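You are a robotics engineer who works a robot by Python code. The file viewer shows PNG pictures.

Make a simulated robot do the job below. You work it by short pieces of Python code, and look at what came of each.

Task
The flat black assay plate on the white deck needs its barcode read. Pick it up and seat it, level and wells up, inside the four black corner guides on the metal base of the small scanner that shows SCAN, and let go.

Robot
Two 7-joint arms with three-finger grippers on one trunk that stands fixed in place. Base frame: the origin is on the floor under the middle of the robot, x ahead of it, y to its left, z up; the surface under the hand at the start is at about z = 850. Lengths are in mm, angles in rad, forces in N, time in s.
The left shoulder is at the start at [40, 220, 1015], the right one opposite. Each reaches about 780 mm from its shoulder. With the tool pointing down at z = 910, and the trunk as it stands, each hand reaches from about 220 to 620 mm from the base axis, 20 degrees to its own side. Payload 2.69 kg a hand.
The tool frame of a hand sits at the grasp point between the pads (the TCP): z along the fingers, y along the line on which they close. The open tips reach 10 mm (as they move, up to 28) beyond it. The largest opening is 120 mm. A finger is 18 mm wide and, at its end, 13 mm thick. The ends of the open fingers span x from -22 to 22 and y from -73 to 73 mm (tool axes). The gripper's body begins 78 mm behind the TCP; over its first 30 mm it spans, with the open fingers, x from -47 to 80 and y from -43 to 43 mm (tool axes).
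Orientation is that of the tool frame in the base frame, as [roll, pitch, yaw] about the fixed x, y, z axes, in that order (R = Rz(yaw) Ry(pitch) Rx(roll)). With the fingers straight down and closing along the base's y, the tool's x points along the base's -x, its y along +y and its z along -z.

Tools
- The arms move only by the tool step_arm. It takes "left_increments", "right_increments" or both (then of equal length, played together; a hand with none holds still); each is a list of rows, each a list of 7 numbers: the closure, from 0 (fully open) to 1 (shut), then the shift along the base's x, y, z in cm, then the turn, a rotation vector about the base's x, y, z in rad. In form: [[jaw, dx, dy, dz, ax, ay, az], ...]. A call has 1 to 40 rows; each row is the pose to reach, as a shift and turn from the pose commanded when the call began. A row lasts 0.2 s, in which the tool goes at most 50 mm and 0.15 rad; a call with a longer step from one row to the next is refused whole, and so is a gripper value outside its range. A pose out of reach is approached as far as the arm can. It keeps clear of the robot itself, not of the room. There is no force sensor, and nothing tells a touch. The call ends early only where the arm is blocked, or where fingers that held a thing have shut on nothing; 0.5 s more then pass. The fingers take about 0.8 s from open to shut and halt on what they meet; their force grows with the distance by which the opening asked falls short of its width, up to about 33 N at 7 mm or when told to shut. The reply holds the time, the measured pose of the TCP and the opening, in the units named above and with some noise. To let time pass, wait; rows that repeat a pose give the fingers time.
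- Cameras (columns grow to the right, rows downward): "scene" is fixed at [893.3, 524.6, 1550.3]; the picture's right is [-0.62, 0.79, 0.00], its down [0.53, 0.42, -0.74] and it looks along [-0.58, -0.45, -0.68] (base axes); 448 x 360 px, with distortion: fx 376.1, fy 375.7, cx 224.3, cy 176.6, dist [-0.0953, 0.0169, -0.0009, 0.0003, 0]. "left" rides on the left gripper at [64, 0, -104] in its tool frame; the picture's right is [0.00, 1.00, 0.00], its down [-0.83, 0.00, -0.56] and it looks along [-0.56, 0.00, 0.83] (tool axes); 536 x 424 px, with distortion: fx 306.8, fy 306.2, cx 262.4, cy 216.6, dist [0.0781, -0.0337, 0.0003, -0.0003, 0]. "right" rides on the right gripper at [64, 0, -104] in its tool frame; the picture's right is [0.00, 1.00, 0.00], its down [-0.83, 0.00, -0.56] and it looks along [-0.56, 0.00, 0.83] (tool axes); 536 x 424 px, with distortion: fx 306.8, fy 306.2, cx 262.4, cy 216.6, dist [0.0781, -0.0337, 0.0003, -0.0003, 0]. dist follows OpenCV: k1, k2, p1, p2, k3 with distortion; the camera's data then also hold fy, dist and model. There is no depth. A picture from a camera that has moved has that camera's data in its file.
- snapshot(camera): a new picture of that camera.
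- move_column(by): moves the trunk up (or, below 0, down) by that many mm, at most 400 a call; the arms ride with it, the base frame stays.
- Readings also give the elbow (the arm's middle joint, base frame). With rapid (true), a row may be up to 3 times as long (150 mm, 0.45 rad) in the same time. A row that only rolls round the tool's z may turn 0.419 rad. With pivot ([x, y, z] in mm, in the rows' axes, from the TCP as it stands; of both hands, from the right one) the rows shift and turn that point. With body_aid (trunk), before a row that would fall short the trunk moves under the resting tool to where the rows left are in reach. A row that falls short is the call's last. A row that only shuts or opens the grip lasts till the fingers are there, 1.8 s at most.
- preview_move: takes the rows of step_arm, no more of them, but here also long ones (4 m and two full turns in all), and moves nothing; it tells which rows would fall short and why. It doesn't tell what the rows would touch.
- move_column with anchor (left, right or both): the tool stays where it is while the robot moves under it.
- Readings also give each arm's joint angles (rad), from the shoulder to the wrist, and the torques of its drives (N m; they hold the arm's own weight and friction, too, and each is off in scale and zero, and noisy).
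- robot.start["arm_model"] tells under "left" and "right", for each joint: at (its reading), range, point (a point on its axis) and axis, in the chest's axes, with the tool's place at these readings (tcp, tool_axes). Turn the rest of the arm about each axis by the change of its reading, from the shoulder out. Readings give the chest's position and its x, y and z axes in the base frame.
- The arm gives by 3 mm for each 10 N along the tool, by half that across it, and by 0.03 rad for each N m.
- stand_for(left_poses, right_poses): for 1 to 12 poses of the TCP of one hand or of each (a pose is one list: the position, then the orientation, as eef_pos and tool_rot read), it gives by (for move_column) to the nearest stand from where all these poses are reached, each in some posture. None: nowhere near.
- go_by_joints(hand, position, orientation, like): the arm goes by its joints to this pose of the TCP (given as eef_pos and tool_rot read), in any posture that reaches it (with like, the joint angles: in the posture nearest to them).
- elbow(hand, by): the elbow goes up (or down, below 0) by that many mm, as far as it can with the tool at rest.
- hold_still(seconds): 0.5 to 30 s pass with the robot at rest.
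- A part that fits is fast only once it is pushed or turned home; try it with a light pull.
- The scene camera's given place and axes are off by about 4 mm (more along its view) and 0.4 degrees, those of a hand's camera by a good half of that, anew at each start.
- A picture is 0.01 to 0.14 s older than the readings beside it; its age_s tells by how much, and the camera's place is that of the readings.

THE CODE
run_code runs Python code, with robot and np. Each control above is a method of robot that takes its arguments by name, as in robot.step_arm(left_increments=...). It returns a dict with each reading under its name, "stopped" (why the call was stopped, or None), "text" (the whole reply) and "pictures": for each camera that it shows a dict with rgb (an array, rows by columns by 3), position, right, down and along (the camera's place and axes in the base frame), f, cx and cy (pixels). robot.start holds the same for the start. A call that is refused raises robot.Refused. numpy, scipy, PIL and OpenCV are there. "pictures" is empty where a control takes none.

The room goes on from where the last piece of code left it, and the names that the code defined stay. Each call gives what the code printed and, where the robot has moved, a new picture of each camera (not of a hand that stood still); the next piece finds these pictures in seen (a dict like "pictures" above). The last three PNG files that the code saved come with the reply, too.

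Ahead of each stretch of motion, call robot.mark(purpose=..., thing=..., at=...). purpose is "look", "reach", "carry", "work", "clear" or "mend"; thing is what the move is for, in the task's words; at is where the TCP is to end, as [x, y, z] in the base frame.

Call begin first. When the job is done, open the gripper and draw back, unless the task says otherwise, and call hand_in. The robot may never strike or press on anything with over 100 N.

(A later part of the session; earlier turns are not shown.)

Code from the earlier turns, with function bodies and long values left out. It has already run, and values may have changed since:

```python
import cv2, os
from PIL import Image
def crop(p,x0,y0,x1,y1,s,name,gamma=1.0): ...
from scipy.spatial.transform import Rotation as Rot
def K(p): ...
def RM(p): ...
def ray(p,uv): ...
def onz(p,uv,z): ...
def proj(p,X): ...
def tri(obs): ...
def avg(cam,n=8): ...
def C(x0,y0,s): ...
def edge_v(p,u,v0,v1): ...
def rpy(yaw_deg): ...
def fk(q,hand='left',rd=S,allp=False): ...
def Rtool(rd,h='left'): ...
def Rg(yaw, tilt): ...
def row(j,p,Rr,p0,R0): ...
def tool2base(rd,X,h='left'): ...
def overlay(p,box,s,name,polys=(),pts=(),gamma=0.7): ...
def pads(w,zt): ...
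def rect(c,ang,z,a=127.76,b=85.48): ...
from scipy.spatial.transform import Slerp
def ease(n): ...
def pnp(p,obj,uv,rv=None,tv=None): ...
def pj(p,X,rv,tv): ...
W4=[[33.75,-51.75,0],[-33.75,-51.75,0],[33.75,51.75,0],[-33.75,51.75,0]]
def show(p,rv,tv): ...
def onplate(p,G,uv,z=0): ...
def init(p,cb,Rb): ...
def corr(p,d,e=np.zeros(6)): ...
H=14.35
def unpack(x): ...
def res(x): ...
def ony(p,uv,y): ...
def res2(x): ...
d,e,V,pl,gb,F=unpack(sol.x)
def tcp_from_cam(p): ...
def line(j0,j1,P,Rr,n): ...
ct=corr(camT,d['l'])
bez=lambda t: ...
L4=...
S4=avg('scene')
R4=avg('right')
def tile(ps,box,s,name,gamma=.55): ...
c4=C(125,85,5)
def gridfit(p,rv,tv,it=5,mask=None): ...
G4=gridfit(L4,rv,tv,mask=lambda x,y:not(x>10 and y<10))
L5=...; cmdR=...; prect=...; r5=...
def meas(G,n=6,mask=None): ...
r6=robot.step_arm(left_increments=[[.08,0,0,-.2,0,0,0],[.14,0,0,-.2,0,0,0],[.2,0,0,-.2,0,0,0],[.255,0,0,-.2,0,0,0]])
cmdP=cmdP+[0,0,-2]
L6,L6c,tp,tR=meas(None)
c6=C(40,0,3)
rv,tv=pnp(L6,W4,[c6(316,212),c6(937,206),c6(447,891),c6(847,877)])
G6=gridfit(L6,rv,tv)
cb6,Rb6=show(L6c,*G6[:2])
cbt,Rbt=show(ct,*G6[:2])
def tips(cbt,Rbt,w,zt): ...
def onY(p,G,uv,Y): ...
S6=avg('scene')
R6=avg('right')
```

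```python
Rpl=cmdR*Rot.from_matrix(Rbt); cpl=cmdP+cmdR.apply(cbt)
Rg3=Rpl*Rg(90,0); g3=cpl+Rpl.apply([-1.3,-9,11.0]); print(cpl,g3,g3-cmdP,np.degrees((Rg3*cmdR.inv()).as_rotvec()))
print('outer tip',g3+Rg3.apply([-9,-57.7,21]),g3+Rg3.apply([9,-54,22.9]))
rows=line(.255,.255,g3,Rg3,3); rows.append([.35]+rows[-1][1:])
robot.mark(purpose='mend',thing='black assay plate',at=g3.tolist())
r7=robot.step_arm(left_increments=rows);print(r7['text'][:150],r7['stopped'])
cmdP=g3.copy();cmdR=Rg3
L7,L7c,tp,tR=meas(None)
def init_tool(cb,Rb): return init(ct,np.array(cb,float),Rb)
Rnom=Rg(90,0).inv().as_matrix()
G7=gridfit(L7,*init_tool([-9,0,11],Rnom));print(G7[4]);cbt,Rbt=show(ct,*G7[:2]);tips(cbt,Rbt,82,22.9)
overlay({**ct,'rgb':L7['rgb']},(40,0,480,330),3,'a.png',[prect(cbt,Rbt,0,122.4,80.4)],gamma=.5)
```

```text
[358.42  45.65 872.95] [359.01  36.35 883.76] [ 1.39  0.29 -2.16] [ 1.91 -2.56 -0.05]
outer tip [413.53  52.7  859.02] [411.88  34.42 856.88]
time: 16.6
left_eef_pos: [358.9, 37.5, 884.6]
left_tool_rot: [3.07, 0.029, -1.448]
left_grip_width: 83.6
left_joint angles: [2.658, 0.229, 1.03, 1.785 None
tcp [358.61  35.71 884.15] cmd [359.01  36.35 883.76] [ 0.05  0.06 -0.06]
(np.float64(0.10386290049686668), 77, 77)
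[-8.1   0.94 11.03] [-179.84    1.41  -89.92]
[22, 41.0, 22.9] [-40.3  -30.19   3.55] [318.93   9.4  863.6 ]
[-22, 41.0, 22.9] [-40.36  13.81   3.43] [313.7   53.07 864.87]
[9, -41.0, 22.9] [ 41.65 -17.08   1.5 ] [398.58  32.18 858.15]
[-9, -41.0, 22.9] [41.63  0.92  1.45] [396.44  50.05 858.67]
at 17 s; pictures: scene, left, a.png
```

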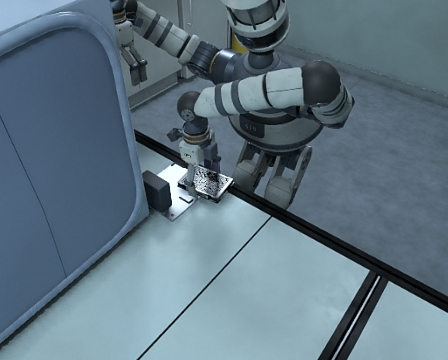

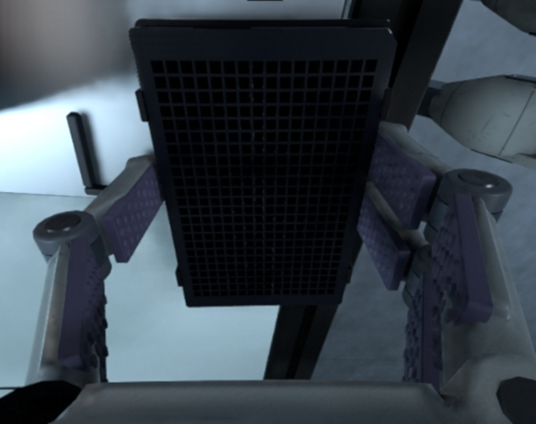

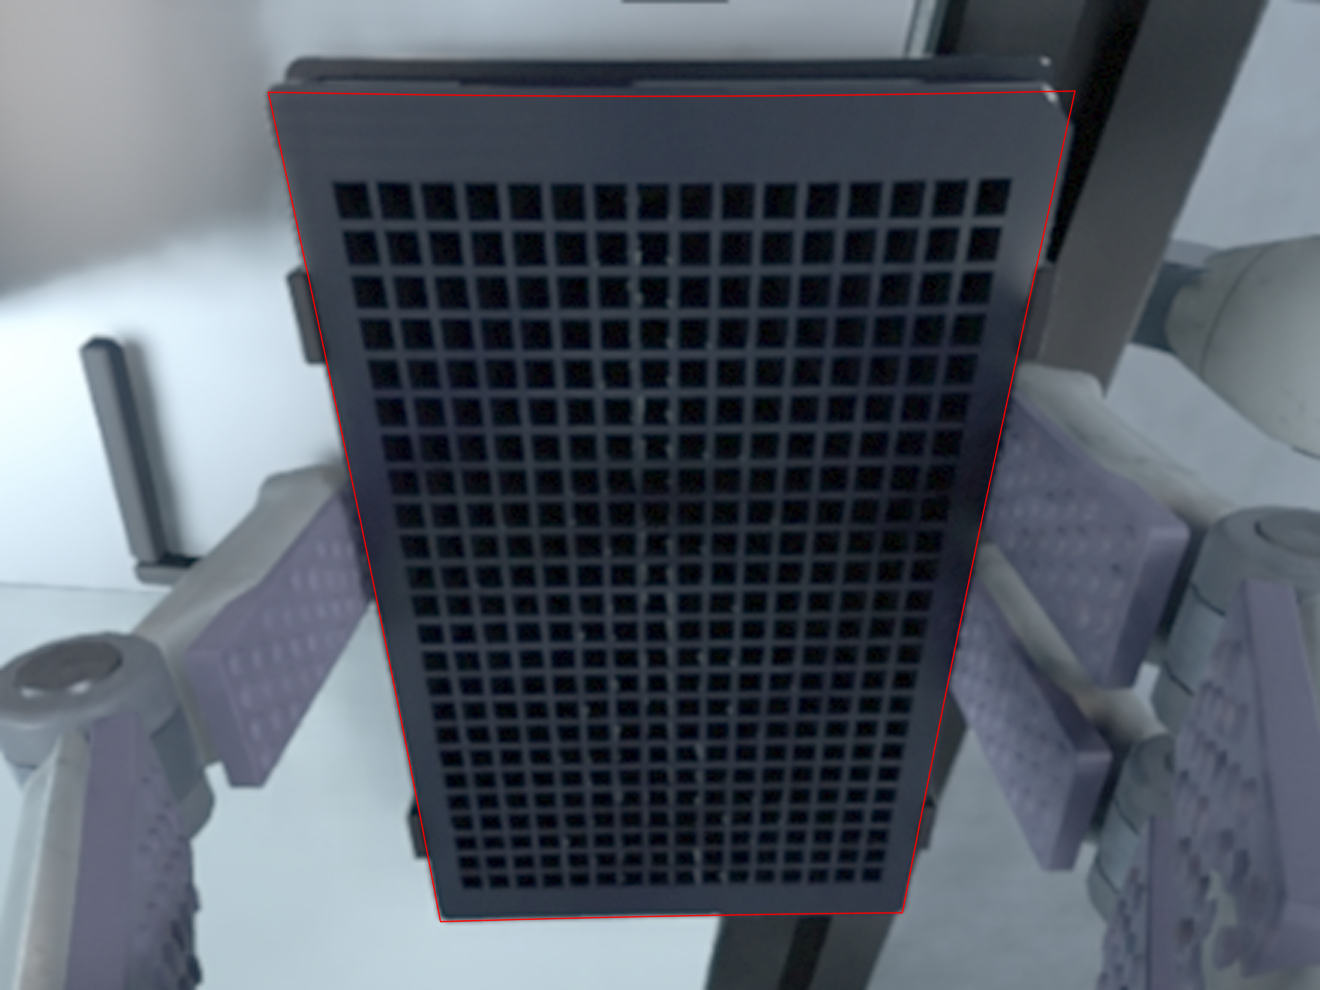

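```python
Rh=Rot.from_matrix(Rbt).inv(); nest=np.array([384.3,-14.7,854.6])
ph=nest+[0,0,H+.6+9]-Rh.apply(cbt); print(ph,Rh.as_euler('xyz'))
ctrl=np.array([cmdP,cmdP+[0,0,18],(cmdP+ph)/2+[0,0,12],ph+[0,0,8],ph])
sl=Slerp([0,1],Rot.concatenate([cmdR,Rh]))
ts=ease(9);path=np.array([bez(t) for t in ts]);print(path)
rows=[row(.35,P,sl(min(1,t*t*(3-2*t))),cmdP,cmdR) for P,t in zip(path,ts)]
pv=robot.preview_move(left_increments=rows)['text'];print(pv)
if pv.startswith('every'):
    robot.mark(purpose='carry',thing='black assay plate',at=(ph-[0,0,9]).tolist())
    r8=robot.step_arm(left_increments=rows);print(r8['text'][:260],r8['stopped']);cmdP=ph.copy();cmdR=Rh
    L8,L8c,tp,tR=meas(None)
    G8=gridfit(L8,*G7[:2]);print(G8[4]);cbt,Rbt=show(ct,*G8[:2]);show(L8c,*G8[:2])
    overlay(L8c,(0,0,536,330),3,'a.png',[rect(nest,0,858,133.7,92)],pts=F,gamma=.5)
    R8=avg('right');S8=avg('scene')
    crop(R8,390,50,536,190,8,'b.png',.55);crop(S8,135,140,235,230,10,'c.png',.6)
```

```text
[385.52 -22.77 889.57] [ 3.12 -0.   -1.57]
[[359.1   36.15 886.08]
 [360.17  33.76 891.  ]
 [363.43  26.49 895.38]
 [368.99  14.08 897.51]
 [375.53  -0.5  897.33]
 [381.1  -12.91 895.56]
 [384.36 -20.19 893.02]
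 [385.43 -22.57 890.62]
 [385.52 -22.77 889.57]]
every row is in reach
time: 18.8
left_eef_pos: [385.3, -23.4, 889.6]
left_tool_rot: [3.117, -0.006, -1.562]
left_grip_width: 83.6
left_joint angles: [2.587, 0.059, 1.087, 1.564, -0.845, -1.237, 2.784]
left_joint torques: [12.4, 4.48, 5.38, -4.45, 0.17, -0.16, -0.16]
left_elbow: [28 None
tcp [384.8  -22.74 890.44] cmd [385.52 -22.77 889.57] [-0.02  0.07  0.2 ]
(np.float64(0.11034120669944425), 77, 77)
[-8.07  0.95 10.98] [-179.85    1.44  -89.9 ]
[383.52 -14.71 879.46] [-0.03  0.05  0.18]
at 19 s; pictures: scene, left, a.png, b.png, c.png
```

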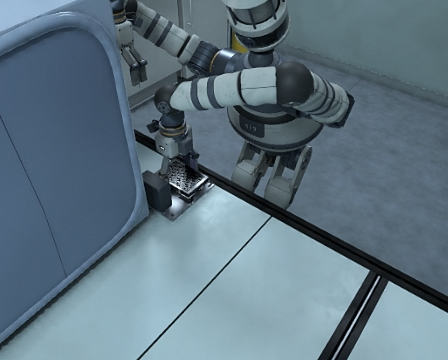

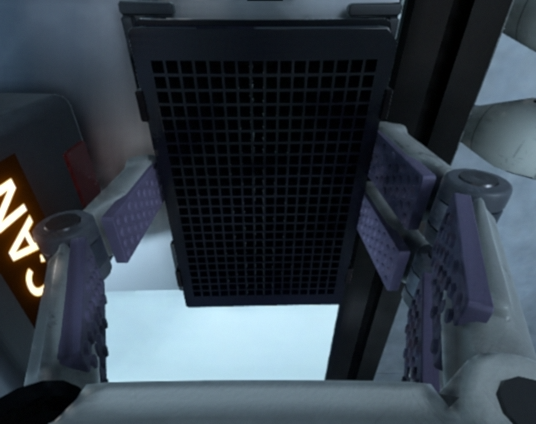

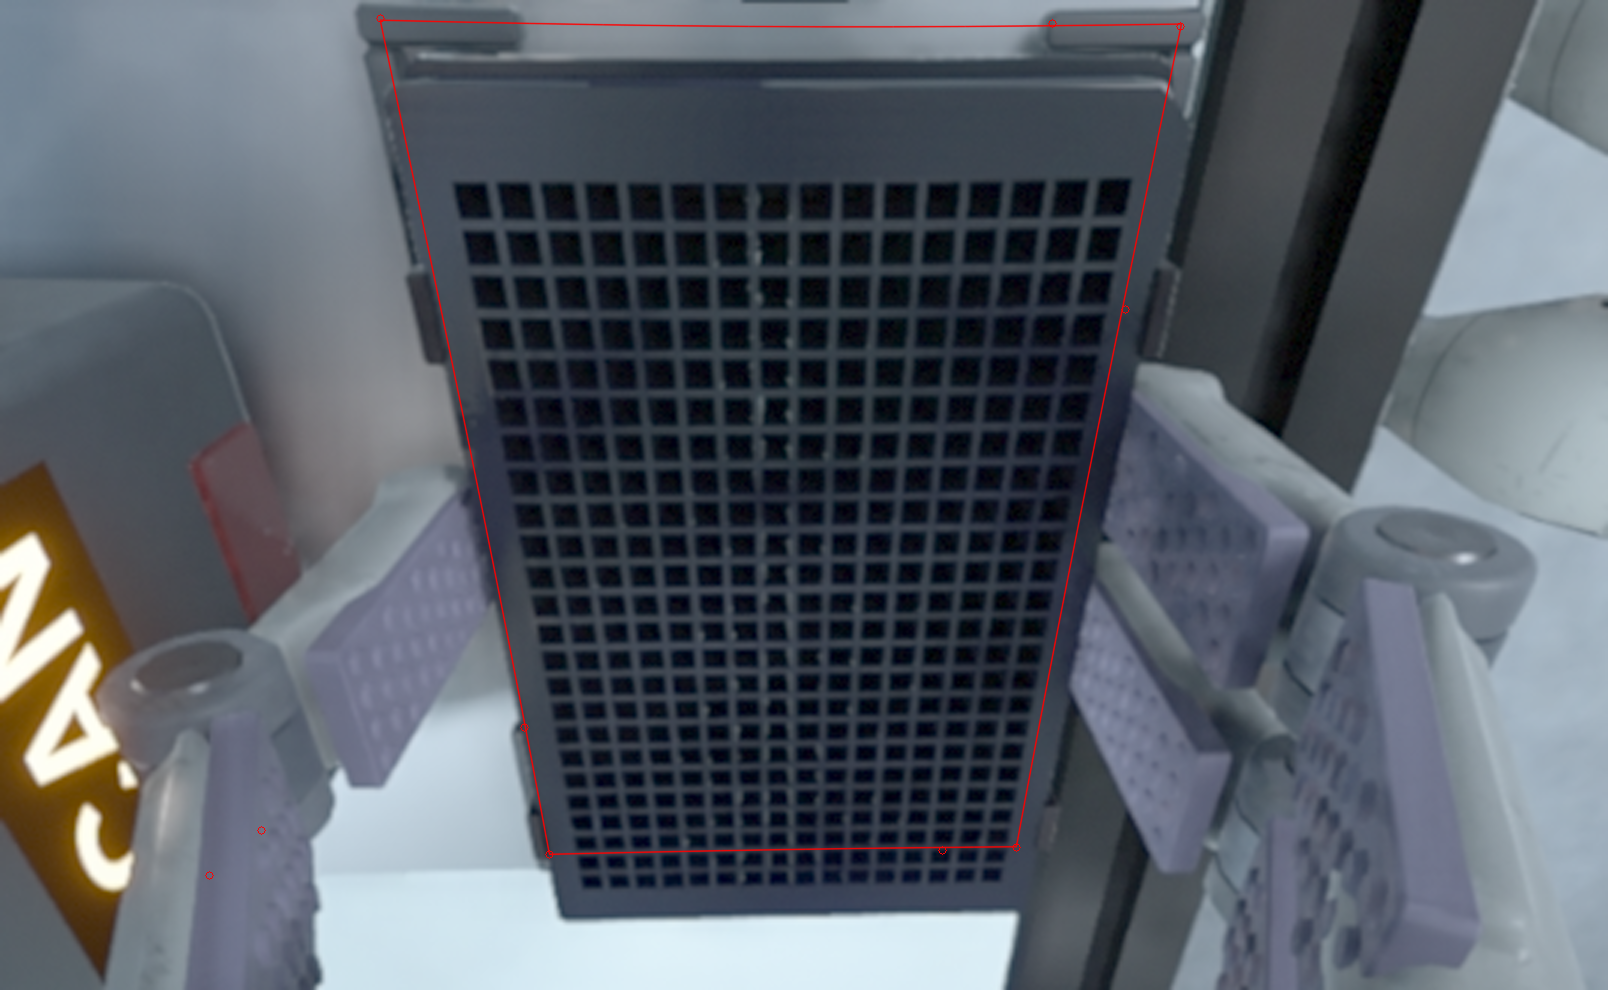

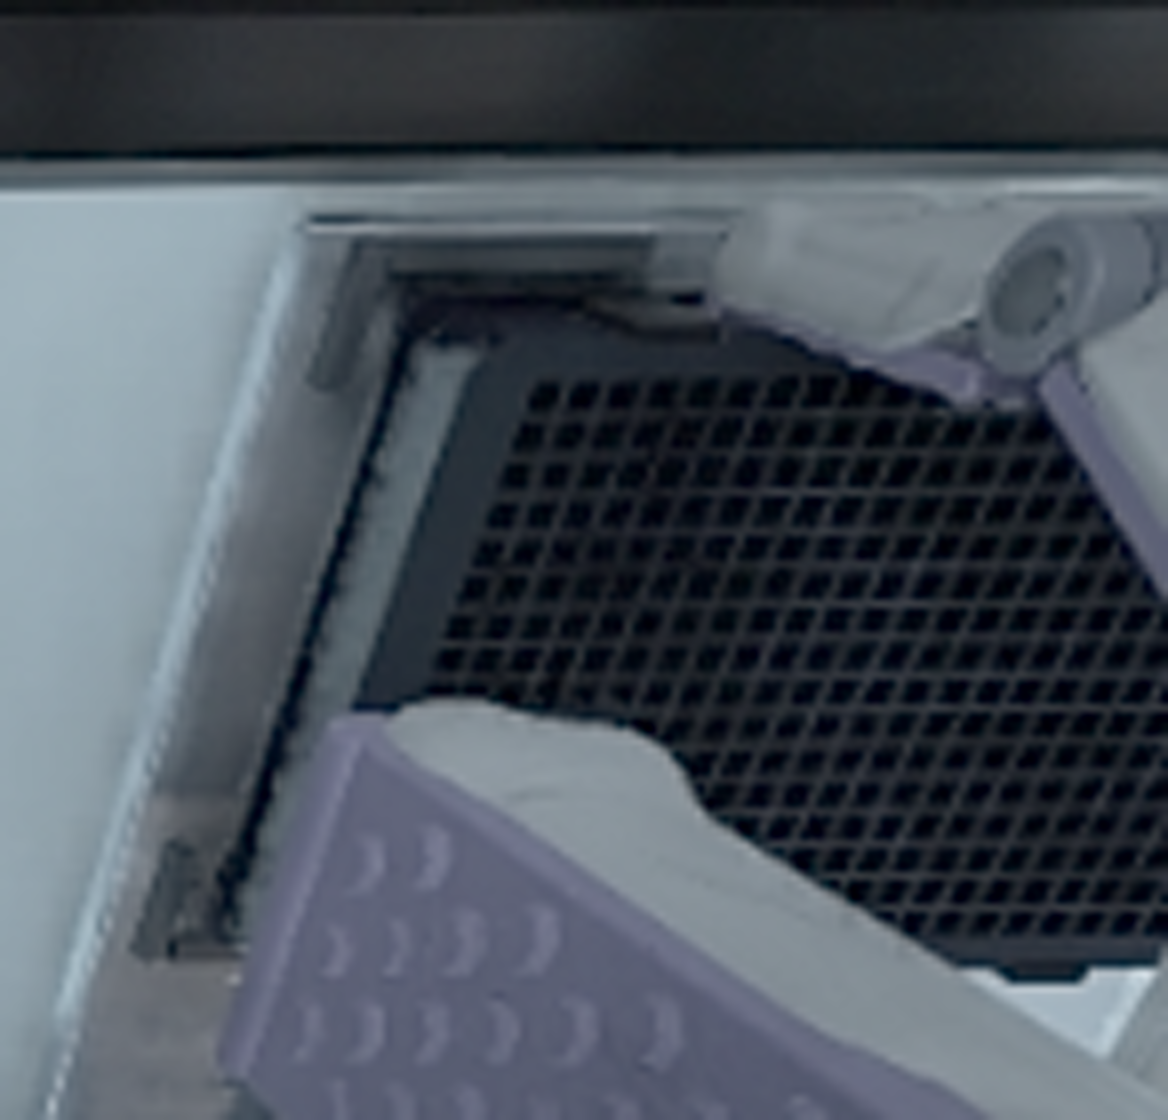

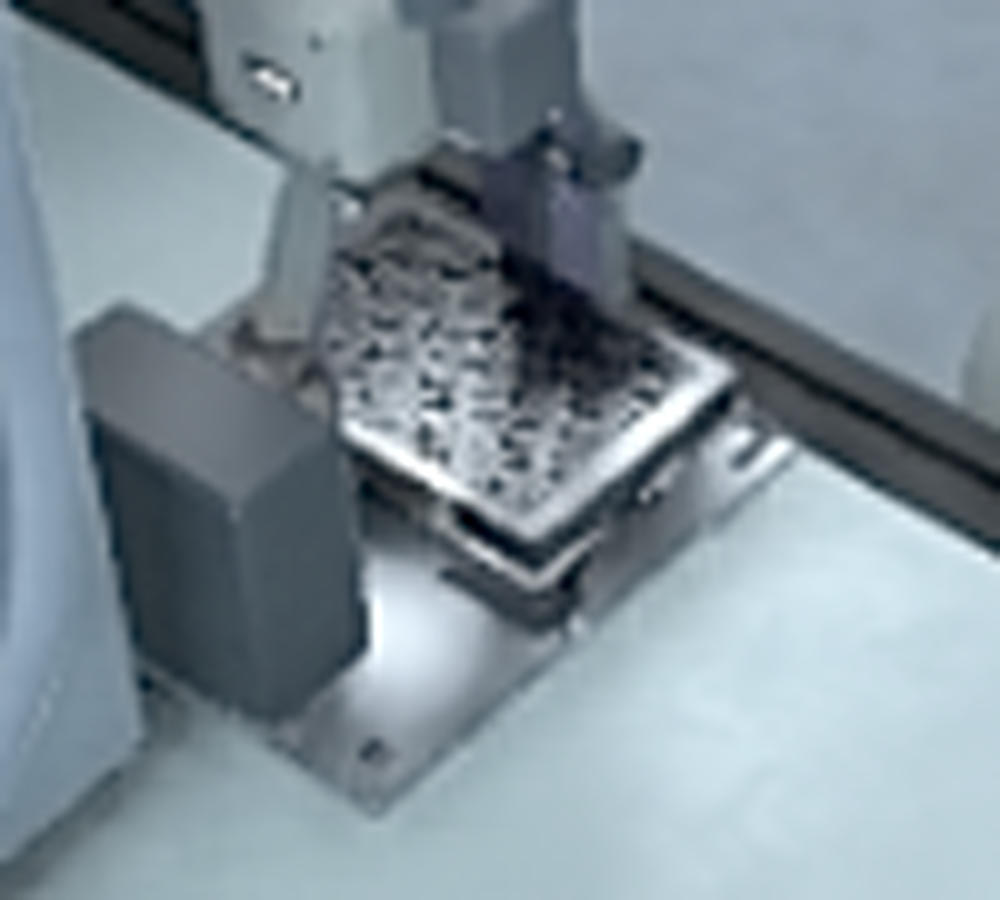

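```python
def tile2(p,boxes,s,name,gamma=.5):
    ims=[cv2.resize(np.clip(330*(p['rgb'][y0:y1,x0:x1]/255.)**gamma,0,255).astype(np.uint8),None,fx=s,fy=s,interpolation=cv2.INTER_CUBIC) for x0,y0,x1,y1 in boxes]
    Image.fromarray(np.hstack(ims)).save(name)
tile2(L8,[(110,0,185,60),(340,0,415,60)],10,'a.png')
c8=C(0,0,3)
for z in (-18,-19.5,-21):
    print(z,np.array([onplate(L8,G8,c8(*uv),z)[:2] for uv in [(357,24),(520,27),(1047,30),(1201,28),(440,6),(440,47),(1120,11),(1120,49),(513,733),(366,56),(1194,62)]]).T)
print('flange',np.array([onplate(L8,G8,c8(*uv),-13.3)[:2] for uv in [(440,57),(1120,58),(403,72),(1176,75)]]).T)
print('tabs',np.array([onplate(L8,G8,c8(*uv),-1)[:2] for uv in [(407,275),(425,363),(1180,270),(1164,357)]]).T)
print('top',np.array([onplate(L8,G8,c8(*uv),-.6)[:2] for uv in [(780,87),(780,914),(386,95),(1190,125)]]).T)
print('base edge',np.array([onplate(L8,G8,c8(*uv),z)[:2] for uv in [(450,872)] for z in (-23,-24,-25)]).T)
```

```text
-18 [[ 48.01  30.2  -29.07 -46.47  38.6   39.42 -36.97 -37.72  48.    47.81
  -46.51]
 [-66.53 -66.53 -66.29 -66.23 -68.28 -64.58 -67.91 -64.42  33.9  -63.62
  -63.06]]
-19.5 [[ 48.54  30.52 -29.45 -47.06  39.01  39.84 -37.45 -38.2   48.52  48.33
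  -47.09]
 [-66.53 -66.53 -66.29 -66.23 -68.31 -64.56 -67.93 -64.4   35.08 -63.58
  -63.02]]
-21 [[ 49.06  30.83 -29.83 -47.64  39.43  40.27 -37.92 -38.69  49.05  48.86
  -47.68]
 [-66.53 -66.53 -66.29 -66.23 -68.33 -64.54 -67.95 -64.37  36.27 -63.55
  -62.98]]
flange [[ 38.29 -36.39  42.58 -42.98]
 [-63.76 -63.68 -62.34 -62.02]]
tabs [[ 42.76  43.   -43.33 -43.84]
 [-44.12 -34.57 -44.22 -34.66]]
top [[  1.48   2.09  40.65 -40.7 ]
 [-61.87  61.44 -60.85 -58.17]]
base edge [[67.53 68.02 68.5 ]
 [72.66 73.71 74.76]]
at 19 s; pictures: a.png
```

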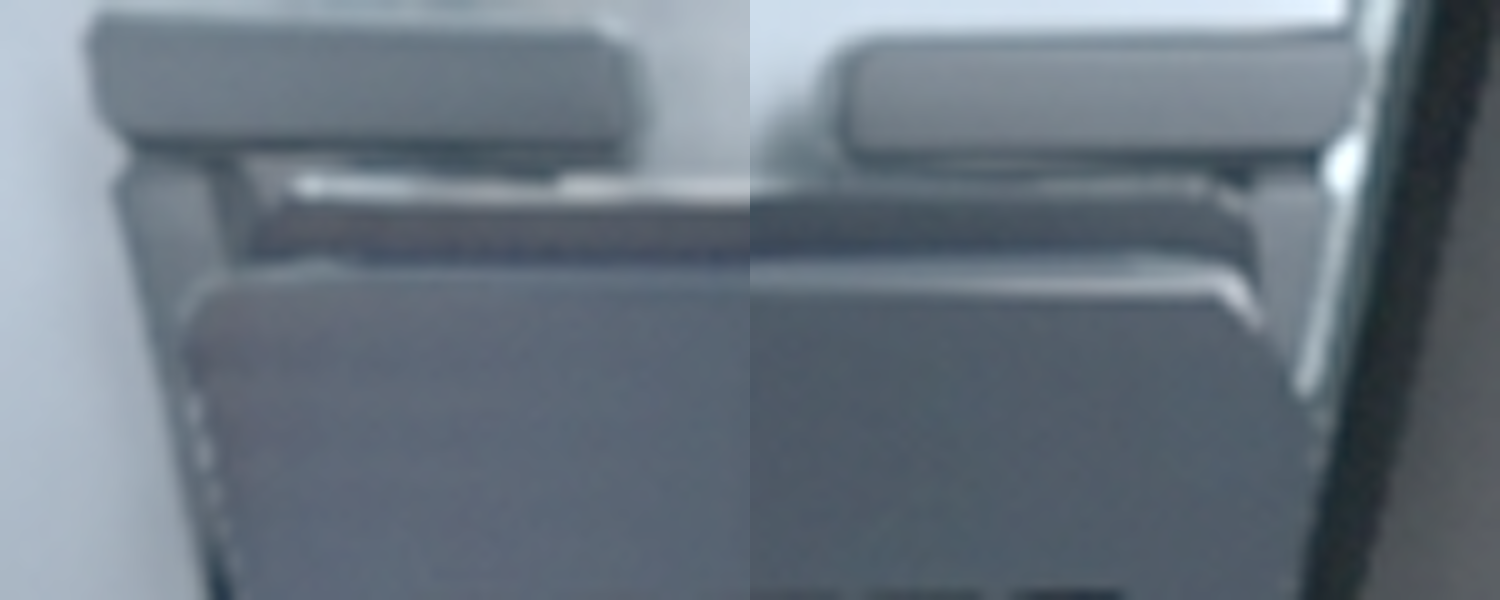

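```python
dl=np.array([.85,.4,-9.5]); Rz=Rot.from_euler('z',-.13,degrees=True)*cmdR
rows=[row(.35,cmdP+dl*[1,1,e_],Rz,cmdP,cmdR) for e_ in ease(6)]
robot.mark(purpose='carry',thing='black assay plate',at=(cmdP+dl).tolist())
r9=robot.step_arm(left_increments=rows);print(r9['text'][:260],r9['stopped']);cmdP=cmdP+dl;cmdR=Rz
L9,L9c,tp,tR=meas(None)
G9=gridfit(L9,*G8[:2]);print(G9[4]);cbt,Rbt=show(ct,*G9[:2]);show(L9c,*G9[:2])
tile2(L9,[(95,0,170,60),(350,0,425,60)],10,'a.png')
R9=avg('right');S9=avg('scene')
crop(R9,390,50,536,190,8,'b.png',.55);crop(S9,135,140,235,230,10,'c.png',.6)
```

```text
time: 20.2
left_eef_pos: [386.6, -22.0, 880.9]
left_tool_rot: [3.117, -0.004, -1.562]
left_grip_width: 83.6
left_joint angles: [2.576, 0.056, 1.072, 1.569, -0.853, -1.216, 2.784]
left_joint torques: [11.51, 4.03, 5.16, -4.42, 0.08, -0.02, -0.15]
left_elbow: [2 None
tcp [387.12 -20.49 879.99] cmd [386.37 -22.37 880.07] [0.12 0.08 0.39]
(np.float64(0.1124209038160846), 77, 77)
[-8.07  0.95 10.98] [-179.85    1.44  -89.9 ]
[385.83 -12.44 869.03] [0.11 0.06 0.24]
at 20 s; pictures: scene, left, a.png, b.png, c.png
```

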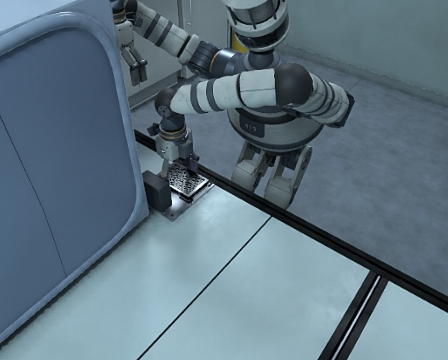

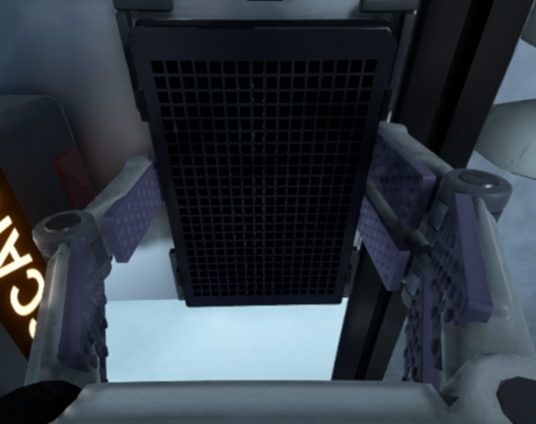

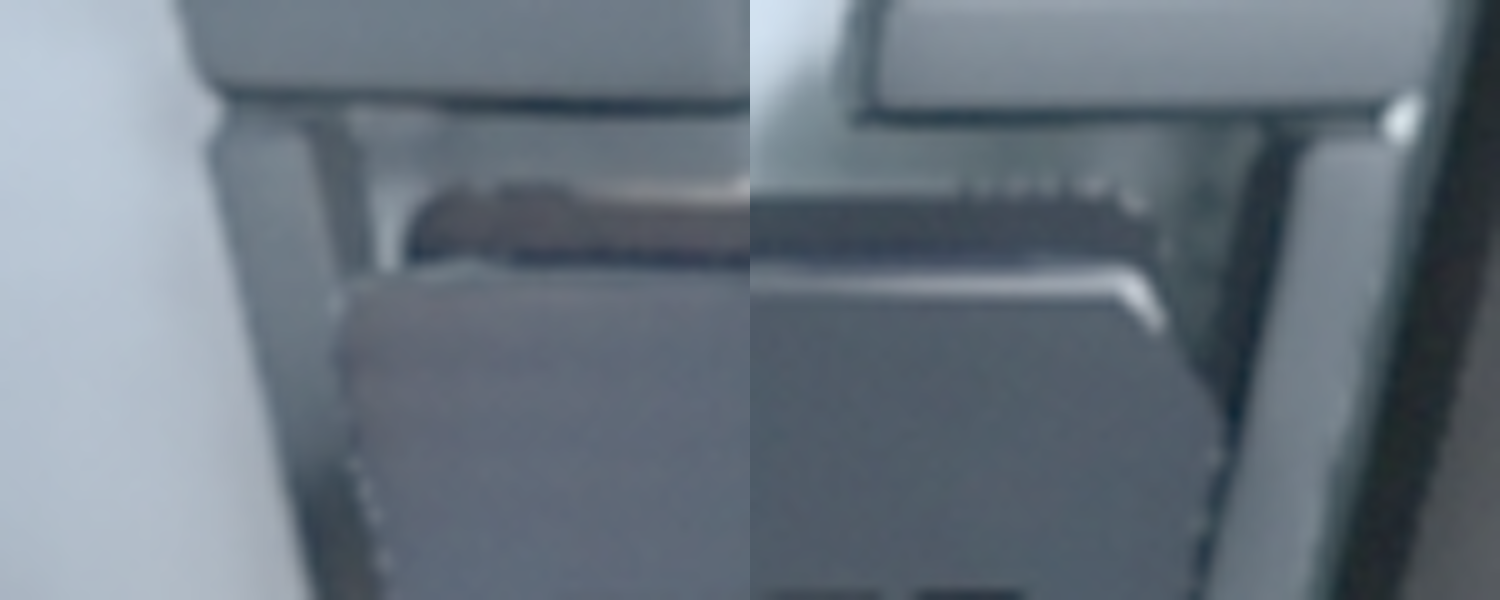

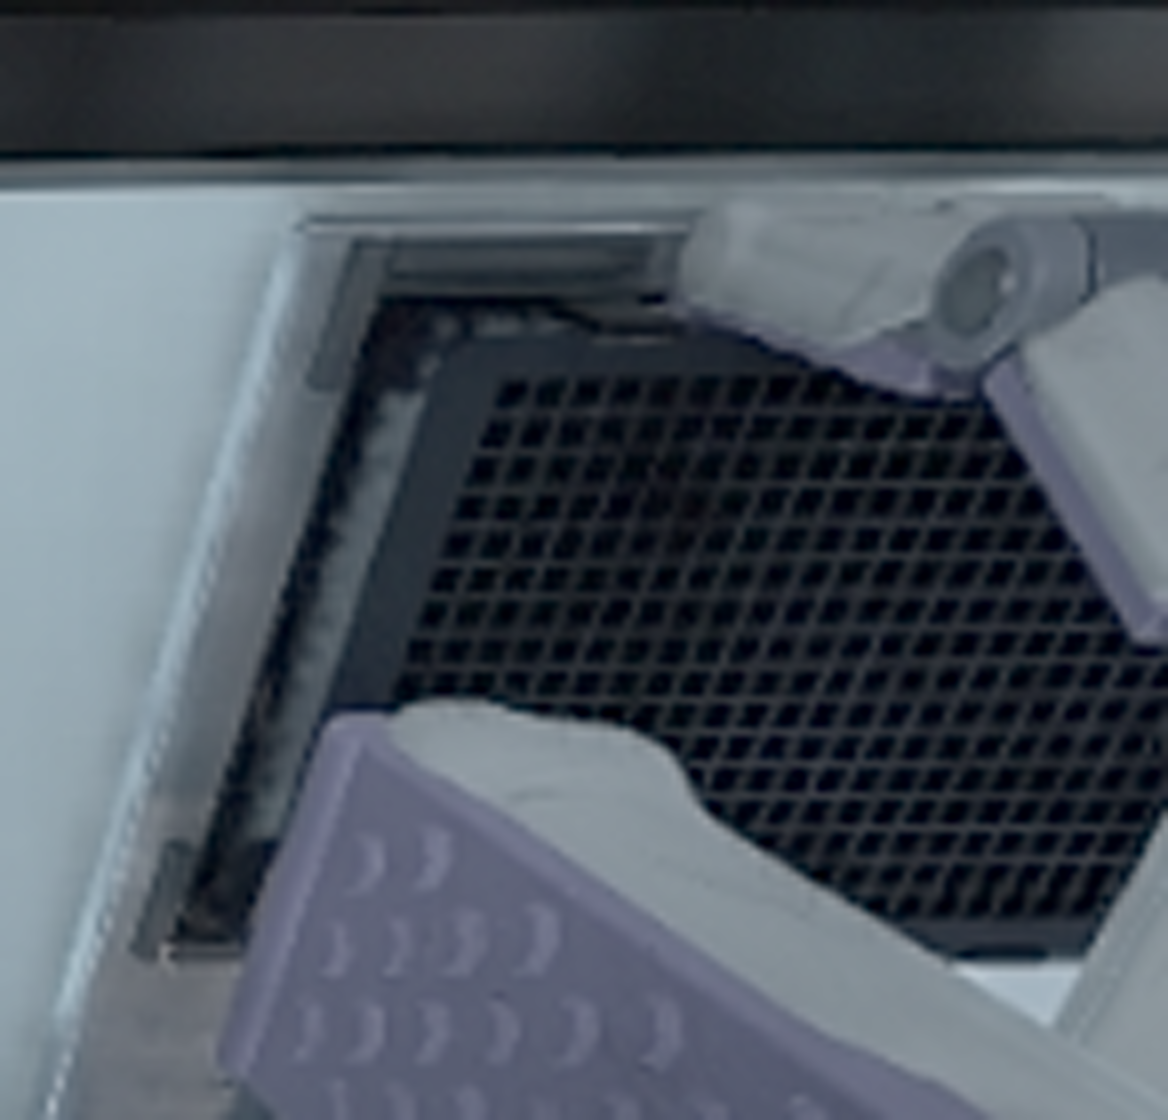

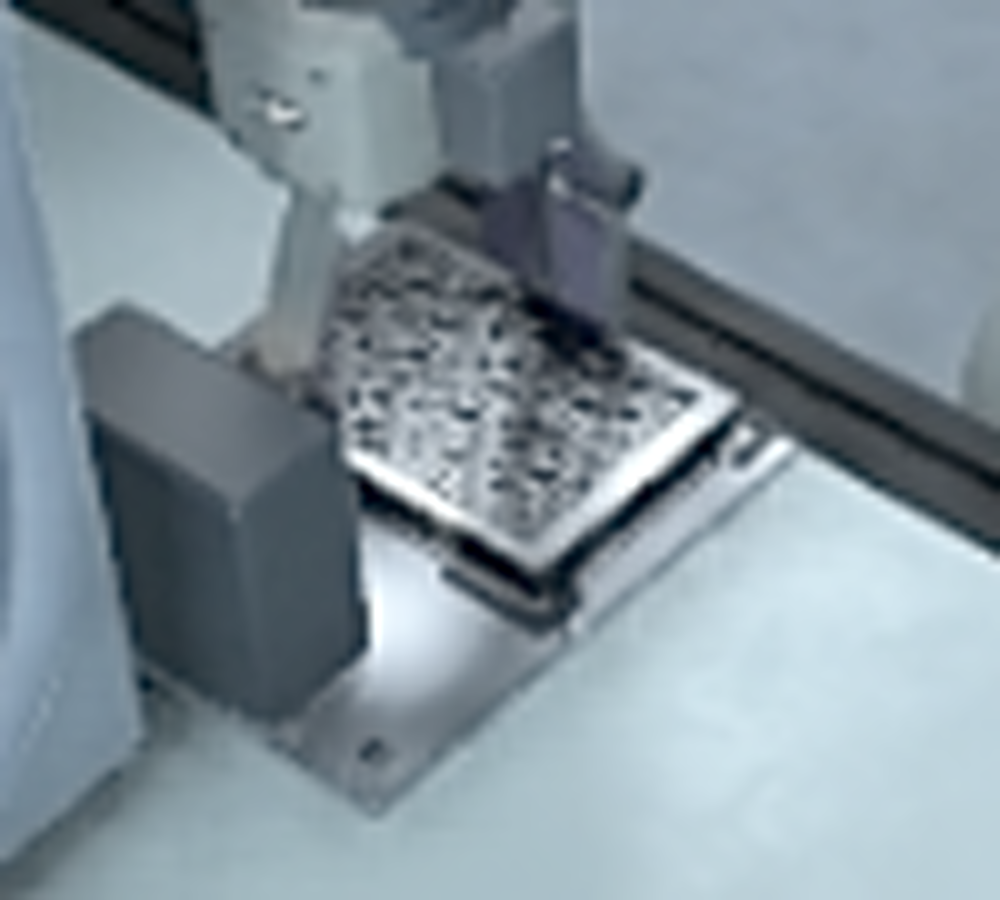

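```python
ca=C(95,0,10);cb_=C(350-75,0,10)
for z in (-9,-10,-11,-12,-13):
    print(z,np.array([onplate(L9,G9,uv,z)[:2] for uv in [ca(207,160),cb_(1405,165),ca(312,160),cb_(1297,165),ca(500,103),cb_(1100,117)]]).T)
for z in (-14,-15,-16,-17,-18): print(z,np.array([onplate(L9,G9,uv,z)[:2] for uv in [ca(360,170),cb_(1250,170),(140,edge_v(L9,140,292,310))]]).T.ravel())
ca8=C(110,0,10);cb8=C(340-75,0,10)
print(np.array([onplate(L8,G8,uv,-20)[:2] for uv in [ca8(114,190),cb8(1325,210),ca8(207,180)]]).T)
# the plate as the right camera sees it
Rv={**V['R1'],'rgb':R9['rgb']};Sv={**V['S'],'rgb':S9['rgb']}
c9=C(390,50,8);s9=C(135,140,10)
for z in (868,869,870,871,872): print(z,onz(Rv,c9(512,393),z)[:2]+[33.75,51.75], onz(Sv,s9(538,568),z)[:2]-[40.5,61.7],onz(Sv,s9(742,393),z)[:2]-[-40.5,61.7])
tile2(L9,[(150,225,225,320),(300,225,375,320)],10,'a.png')
overlay(Sv,(135,140,235,230),10,'b.png',[rect(nest,0,858,133.7,92),rect(nest,0,854.6+H,123.4,81)])
```

```text
-9 [[ 46.46 -48.25  43.23 -44.8   37.11 -38.22]
 [-64.51 -64.34 -64.56 -64.4  -66.11 -65.75]]
-10 [[ 46.82 -48.68  43.57 -45.21  37.4  -38.57]
 [-64.49 -64.32 -64.55 -64.38 -66.11 -65.74]]
-11 [[ 47.18 -49.12  43.91 -45.61  37.68 -38.93]
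 [-64.48 -64.31 -64.53 -64.37 -66.1  -65.74]]
-12 [[ 47.55 -49.55  44.24 -46.02  37.97 -39.28]
 [-64.46 -64.29 -64.51 -64.35 -66.1  -65.73]]
-13 [[ 47.91 -49.99  44.58 -46.43  38.25 -39.63]
 [-64.44 -64.27 -64.5  -64.33 -66.1  -65.72]]
-14 [ 43.45 -45.31  69.91 -64.24 -64.2   70.46]
-15 [ 43.77 -45.7   70.45 -64.22 -64.18  71.57]
-16 [ 44.09 -46.09  70.99 -64.2  -64.16  72.67]
-17 [ 44.42 -46.49  71.53 -64.18 -64.14  73.78]
-18 [ 44.74 -46.88  72.07 -64.17 -64.13  74.89]
[[ 48.77 -47.09  45.56]
 [-63.51 -62.95 -63.84]]
868 [386.07 -12.87] [380.58 -17.42] [379.61 -18.  ]
869 [385.83 -13.45] [381.27 -16.72] [380.42 -17.29]
870 [385.6  -14.03] [381.97 -16.02] [381.23 -16.59]
871 [385.36 -14.62] [382.66 -15.31] [382.04 -15.88]
872 [385.13 -15.2 ] [383.35 -14.61] [382.85 -15.18]
at 20 s; pictures: a.png, b.png
```

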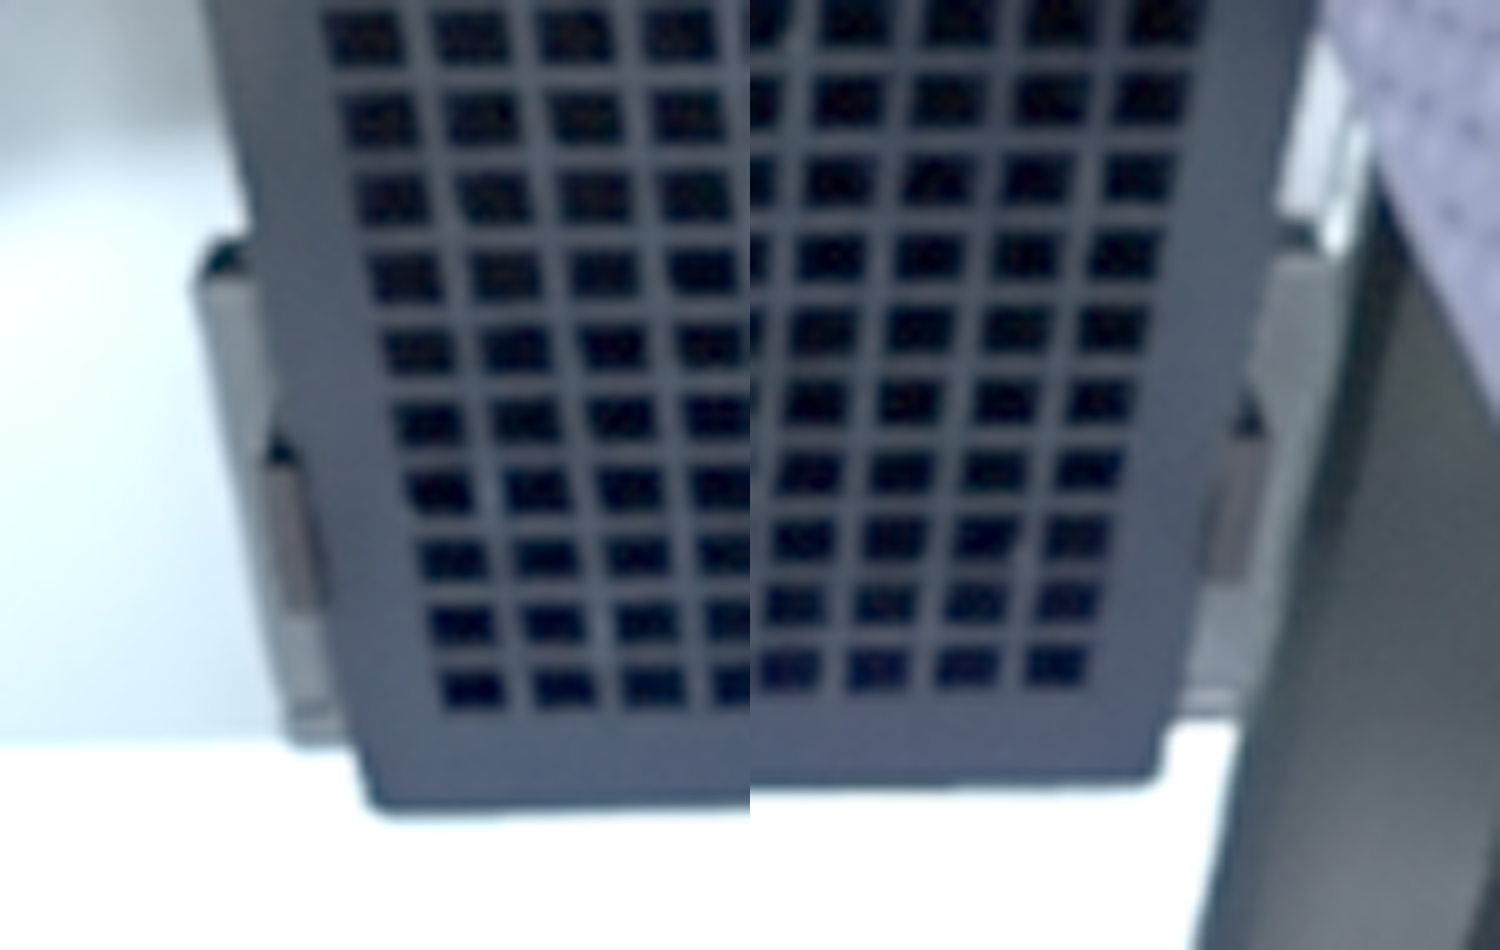

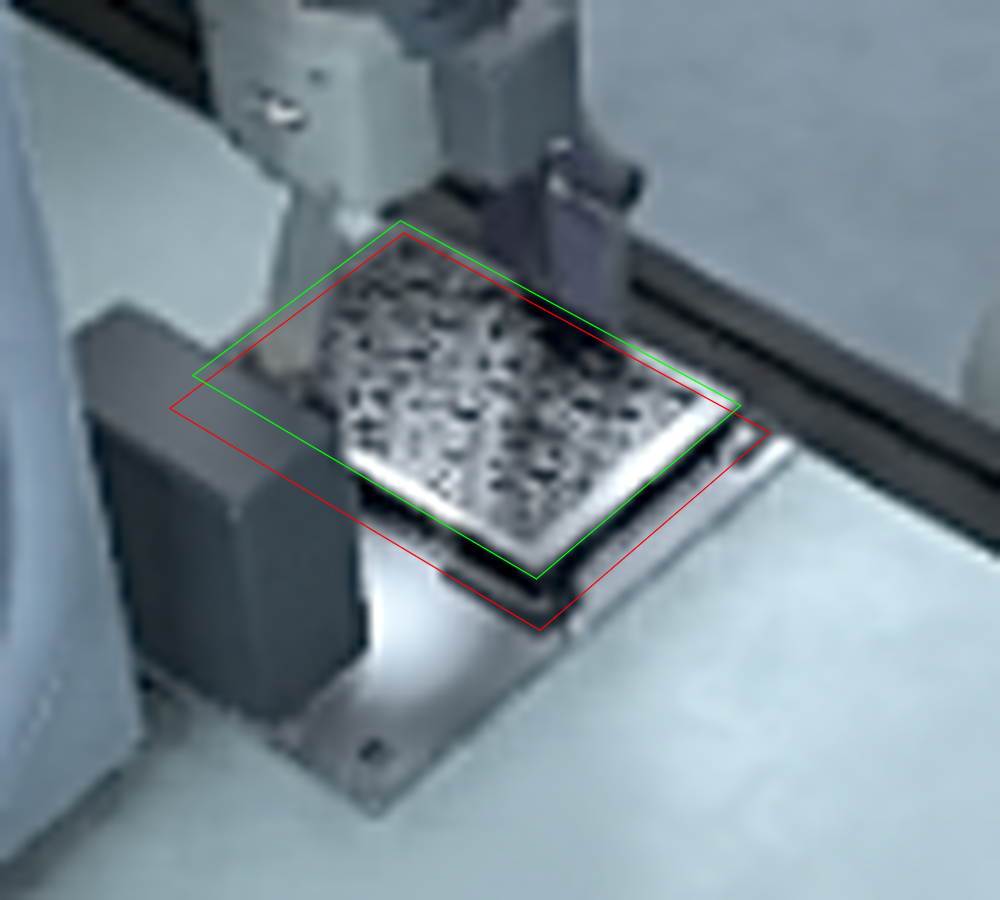

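```python
dl=np.array([-.7,-.5,-1.8])
robot.mark(purpose='carry',thing='black assay plate',at=(cmdP+dl).tolist())
r10=robot.step_arm(left_increments=line(.35,.35,cmdP+dl,cmdR,2));print(r10['text'][:260],r10['stopped']);cmdP=cmdP+dl
L10,L10c,tp,tR=meas(None)
G10=gridfit(L10,*G9[:2]);print(G10[4]);cbt,Rbt=show(ct,*G10[:2]);show(L10c,*G10[:2])
print(edge_v(L8,140,283,298),edge_v(L9,140,292,310),edge_v(L10,140,292,310))
tile2(L10,[(95,0,170,60),(350,0,425,60)],10,'a.png')
S10=avg('scene');overlay({**V['S'],'rgb':S10['rgb']},(135,140,235,230),10,'b.png',[rect(nest,0,858,133.7,92),rect(nest,0,854.6+H,123.4,81)])
```

```text
time: 20.9
left_eef_pos: [386.4, -22.3, 880.8]
left_tool_rot: [3.118, -0.001, -1.561]
left_grip_width: 83.6
left_joint angles: [2.576, 0.054, 1.07, 1.569, -0.853, -1.216, 2.786]
left_joint torques: [10.58, 2.36, 4.95, -2.77, 0.63, 0.15, -0.05]
left_elbow: [280 None
tcp [386.91 -20.72 879.93] cmd [385.67 -22.87 878.27] [0.16 0.03 0.39]
(np.float64(0.11163028032239938), 77, 77)
[-8.07  0.95 10.99] [-179.84    1.43  -89.9 ]
[385.63 -12.66 868.97] [0.16 0.01 0.24]
290.2194957226475 299.6882930822759 300.15551974214344
at 21 s; pictures: scene, a.png, b.png
```

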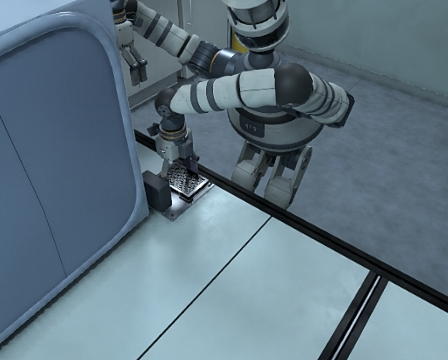

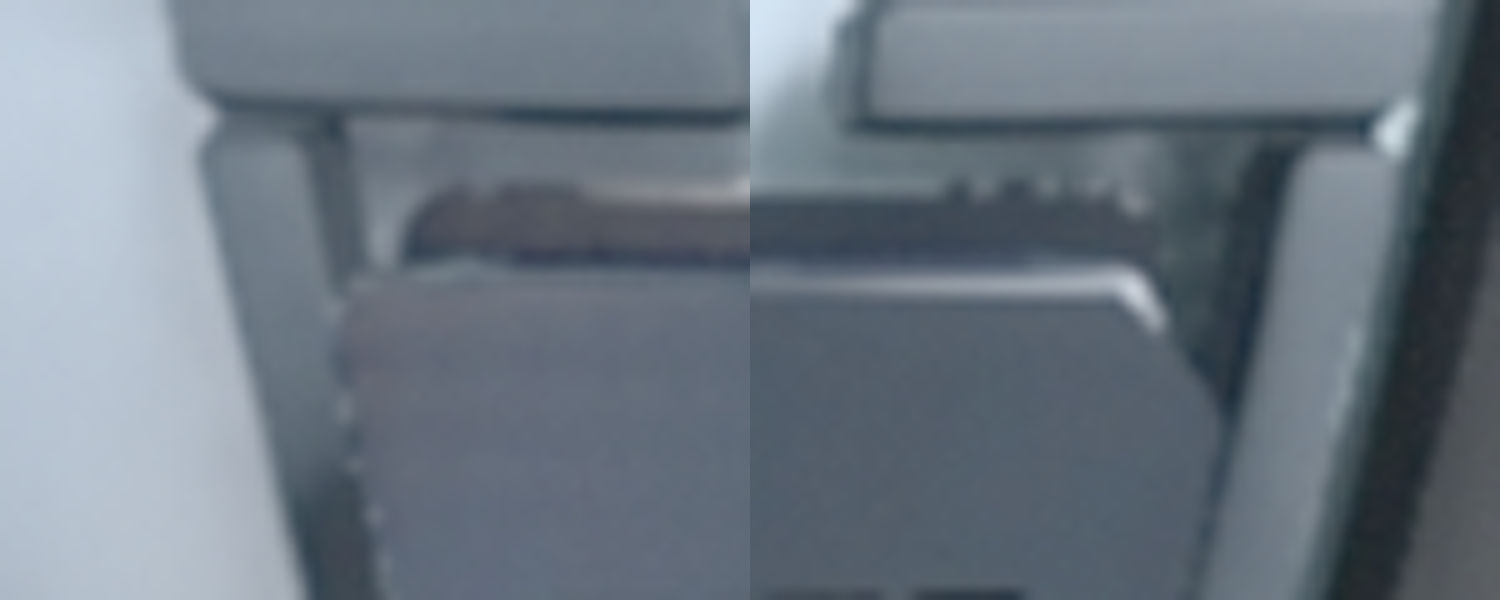

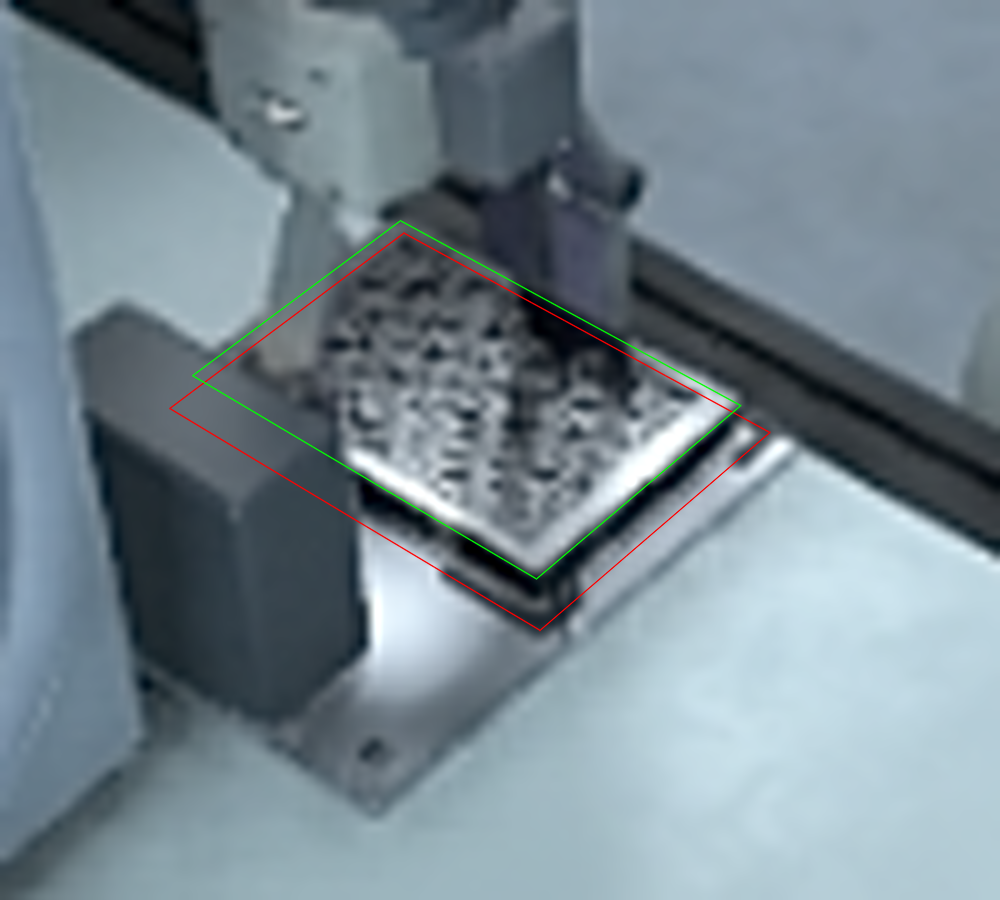

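```python
o,dd=ray(ct,(33,232));print('knuckle',o+dd*(9-o[0])/dd[0])
end=cmdP+[-15,0,130]
rows=[[.215,0,0,.15,0,0,0],[.215,0,0,.15,0,0,0]]
rows[0][0]=.29
for t in ease(9):
    z=1.5+128.5*t; rows.append([.215 if z<90 else 0.,-1.5*max(0,(z-25)/105),0,z/10,0,0,0])
pv=robot.preview_move(left_increments=rows)['text'];print(pv)
if pv.startswith('every'):
    robot.mark(purpose='clear',thing='black assay plate',at=end.tolist())
    r11=robot.step_arm(left_increments=rows);print(r11['text'][:260],r11['stopped']);cmdP=end
    L11,L11c,tp,tR=meas(None)
    overlay(L11c,(150,0,400,220),5,'a.png',[rect(nest,0,858,133.7,92)],gamma=.55)
    S11=avg('scene');R11=avg('right')
    crop(S11,135,140,235,230,10,'b.png',.6);crop(R11,390,50,536,190,8,'c.png',.55)
```

```text
knuckle [  9.   -60.55 -30.73]
every row is in reach
time: 23.8
left_eef_pos: [371.1, -23.3, 1009.5]
left_tool_rot: [3.12, -0.005, -1.571]
left_grip_width: 120.1
left_joint angles: [2.763, 0.07, 1.21, 1.389, -0.693, -1.52, 2.707]
left_joint torques: [10.88, 4.26, 4.68, -5.15, 0.19, -0.13, -0.16]
left_elbow: [246 None
tcp [ 369.36  -24.99 1008.02] cmd [ 370.67  -22.87 1008.27] [-0.12 -0.22 -0.16]
at 24 s; pictures: scene, left, a.png, b.png, c.png
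```

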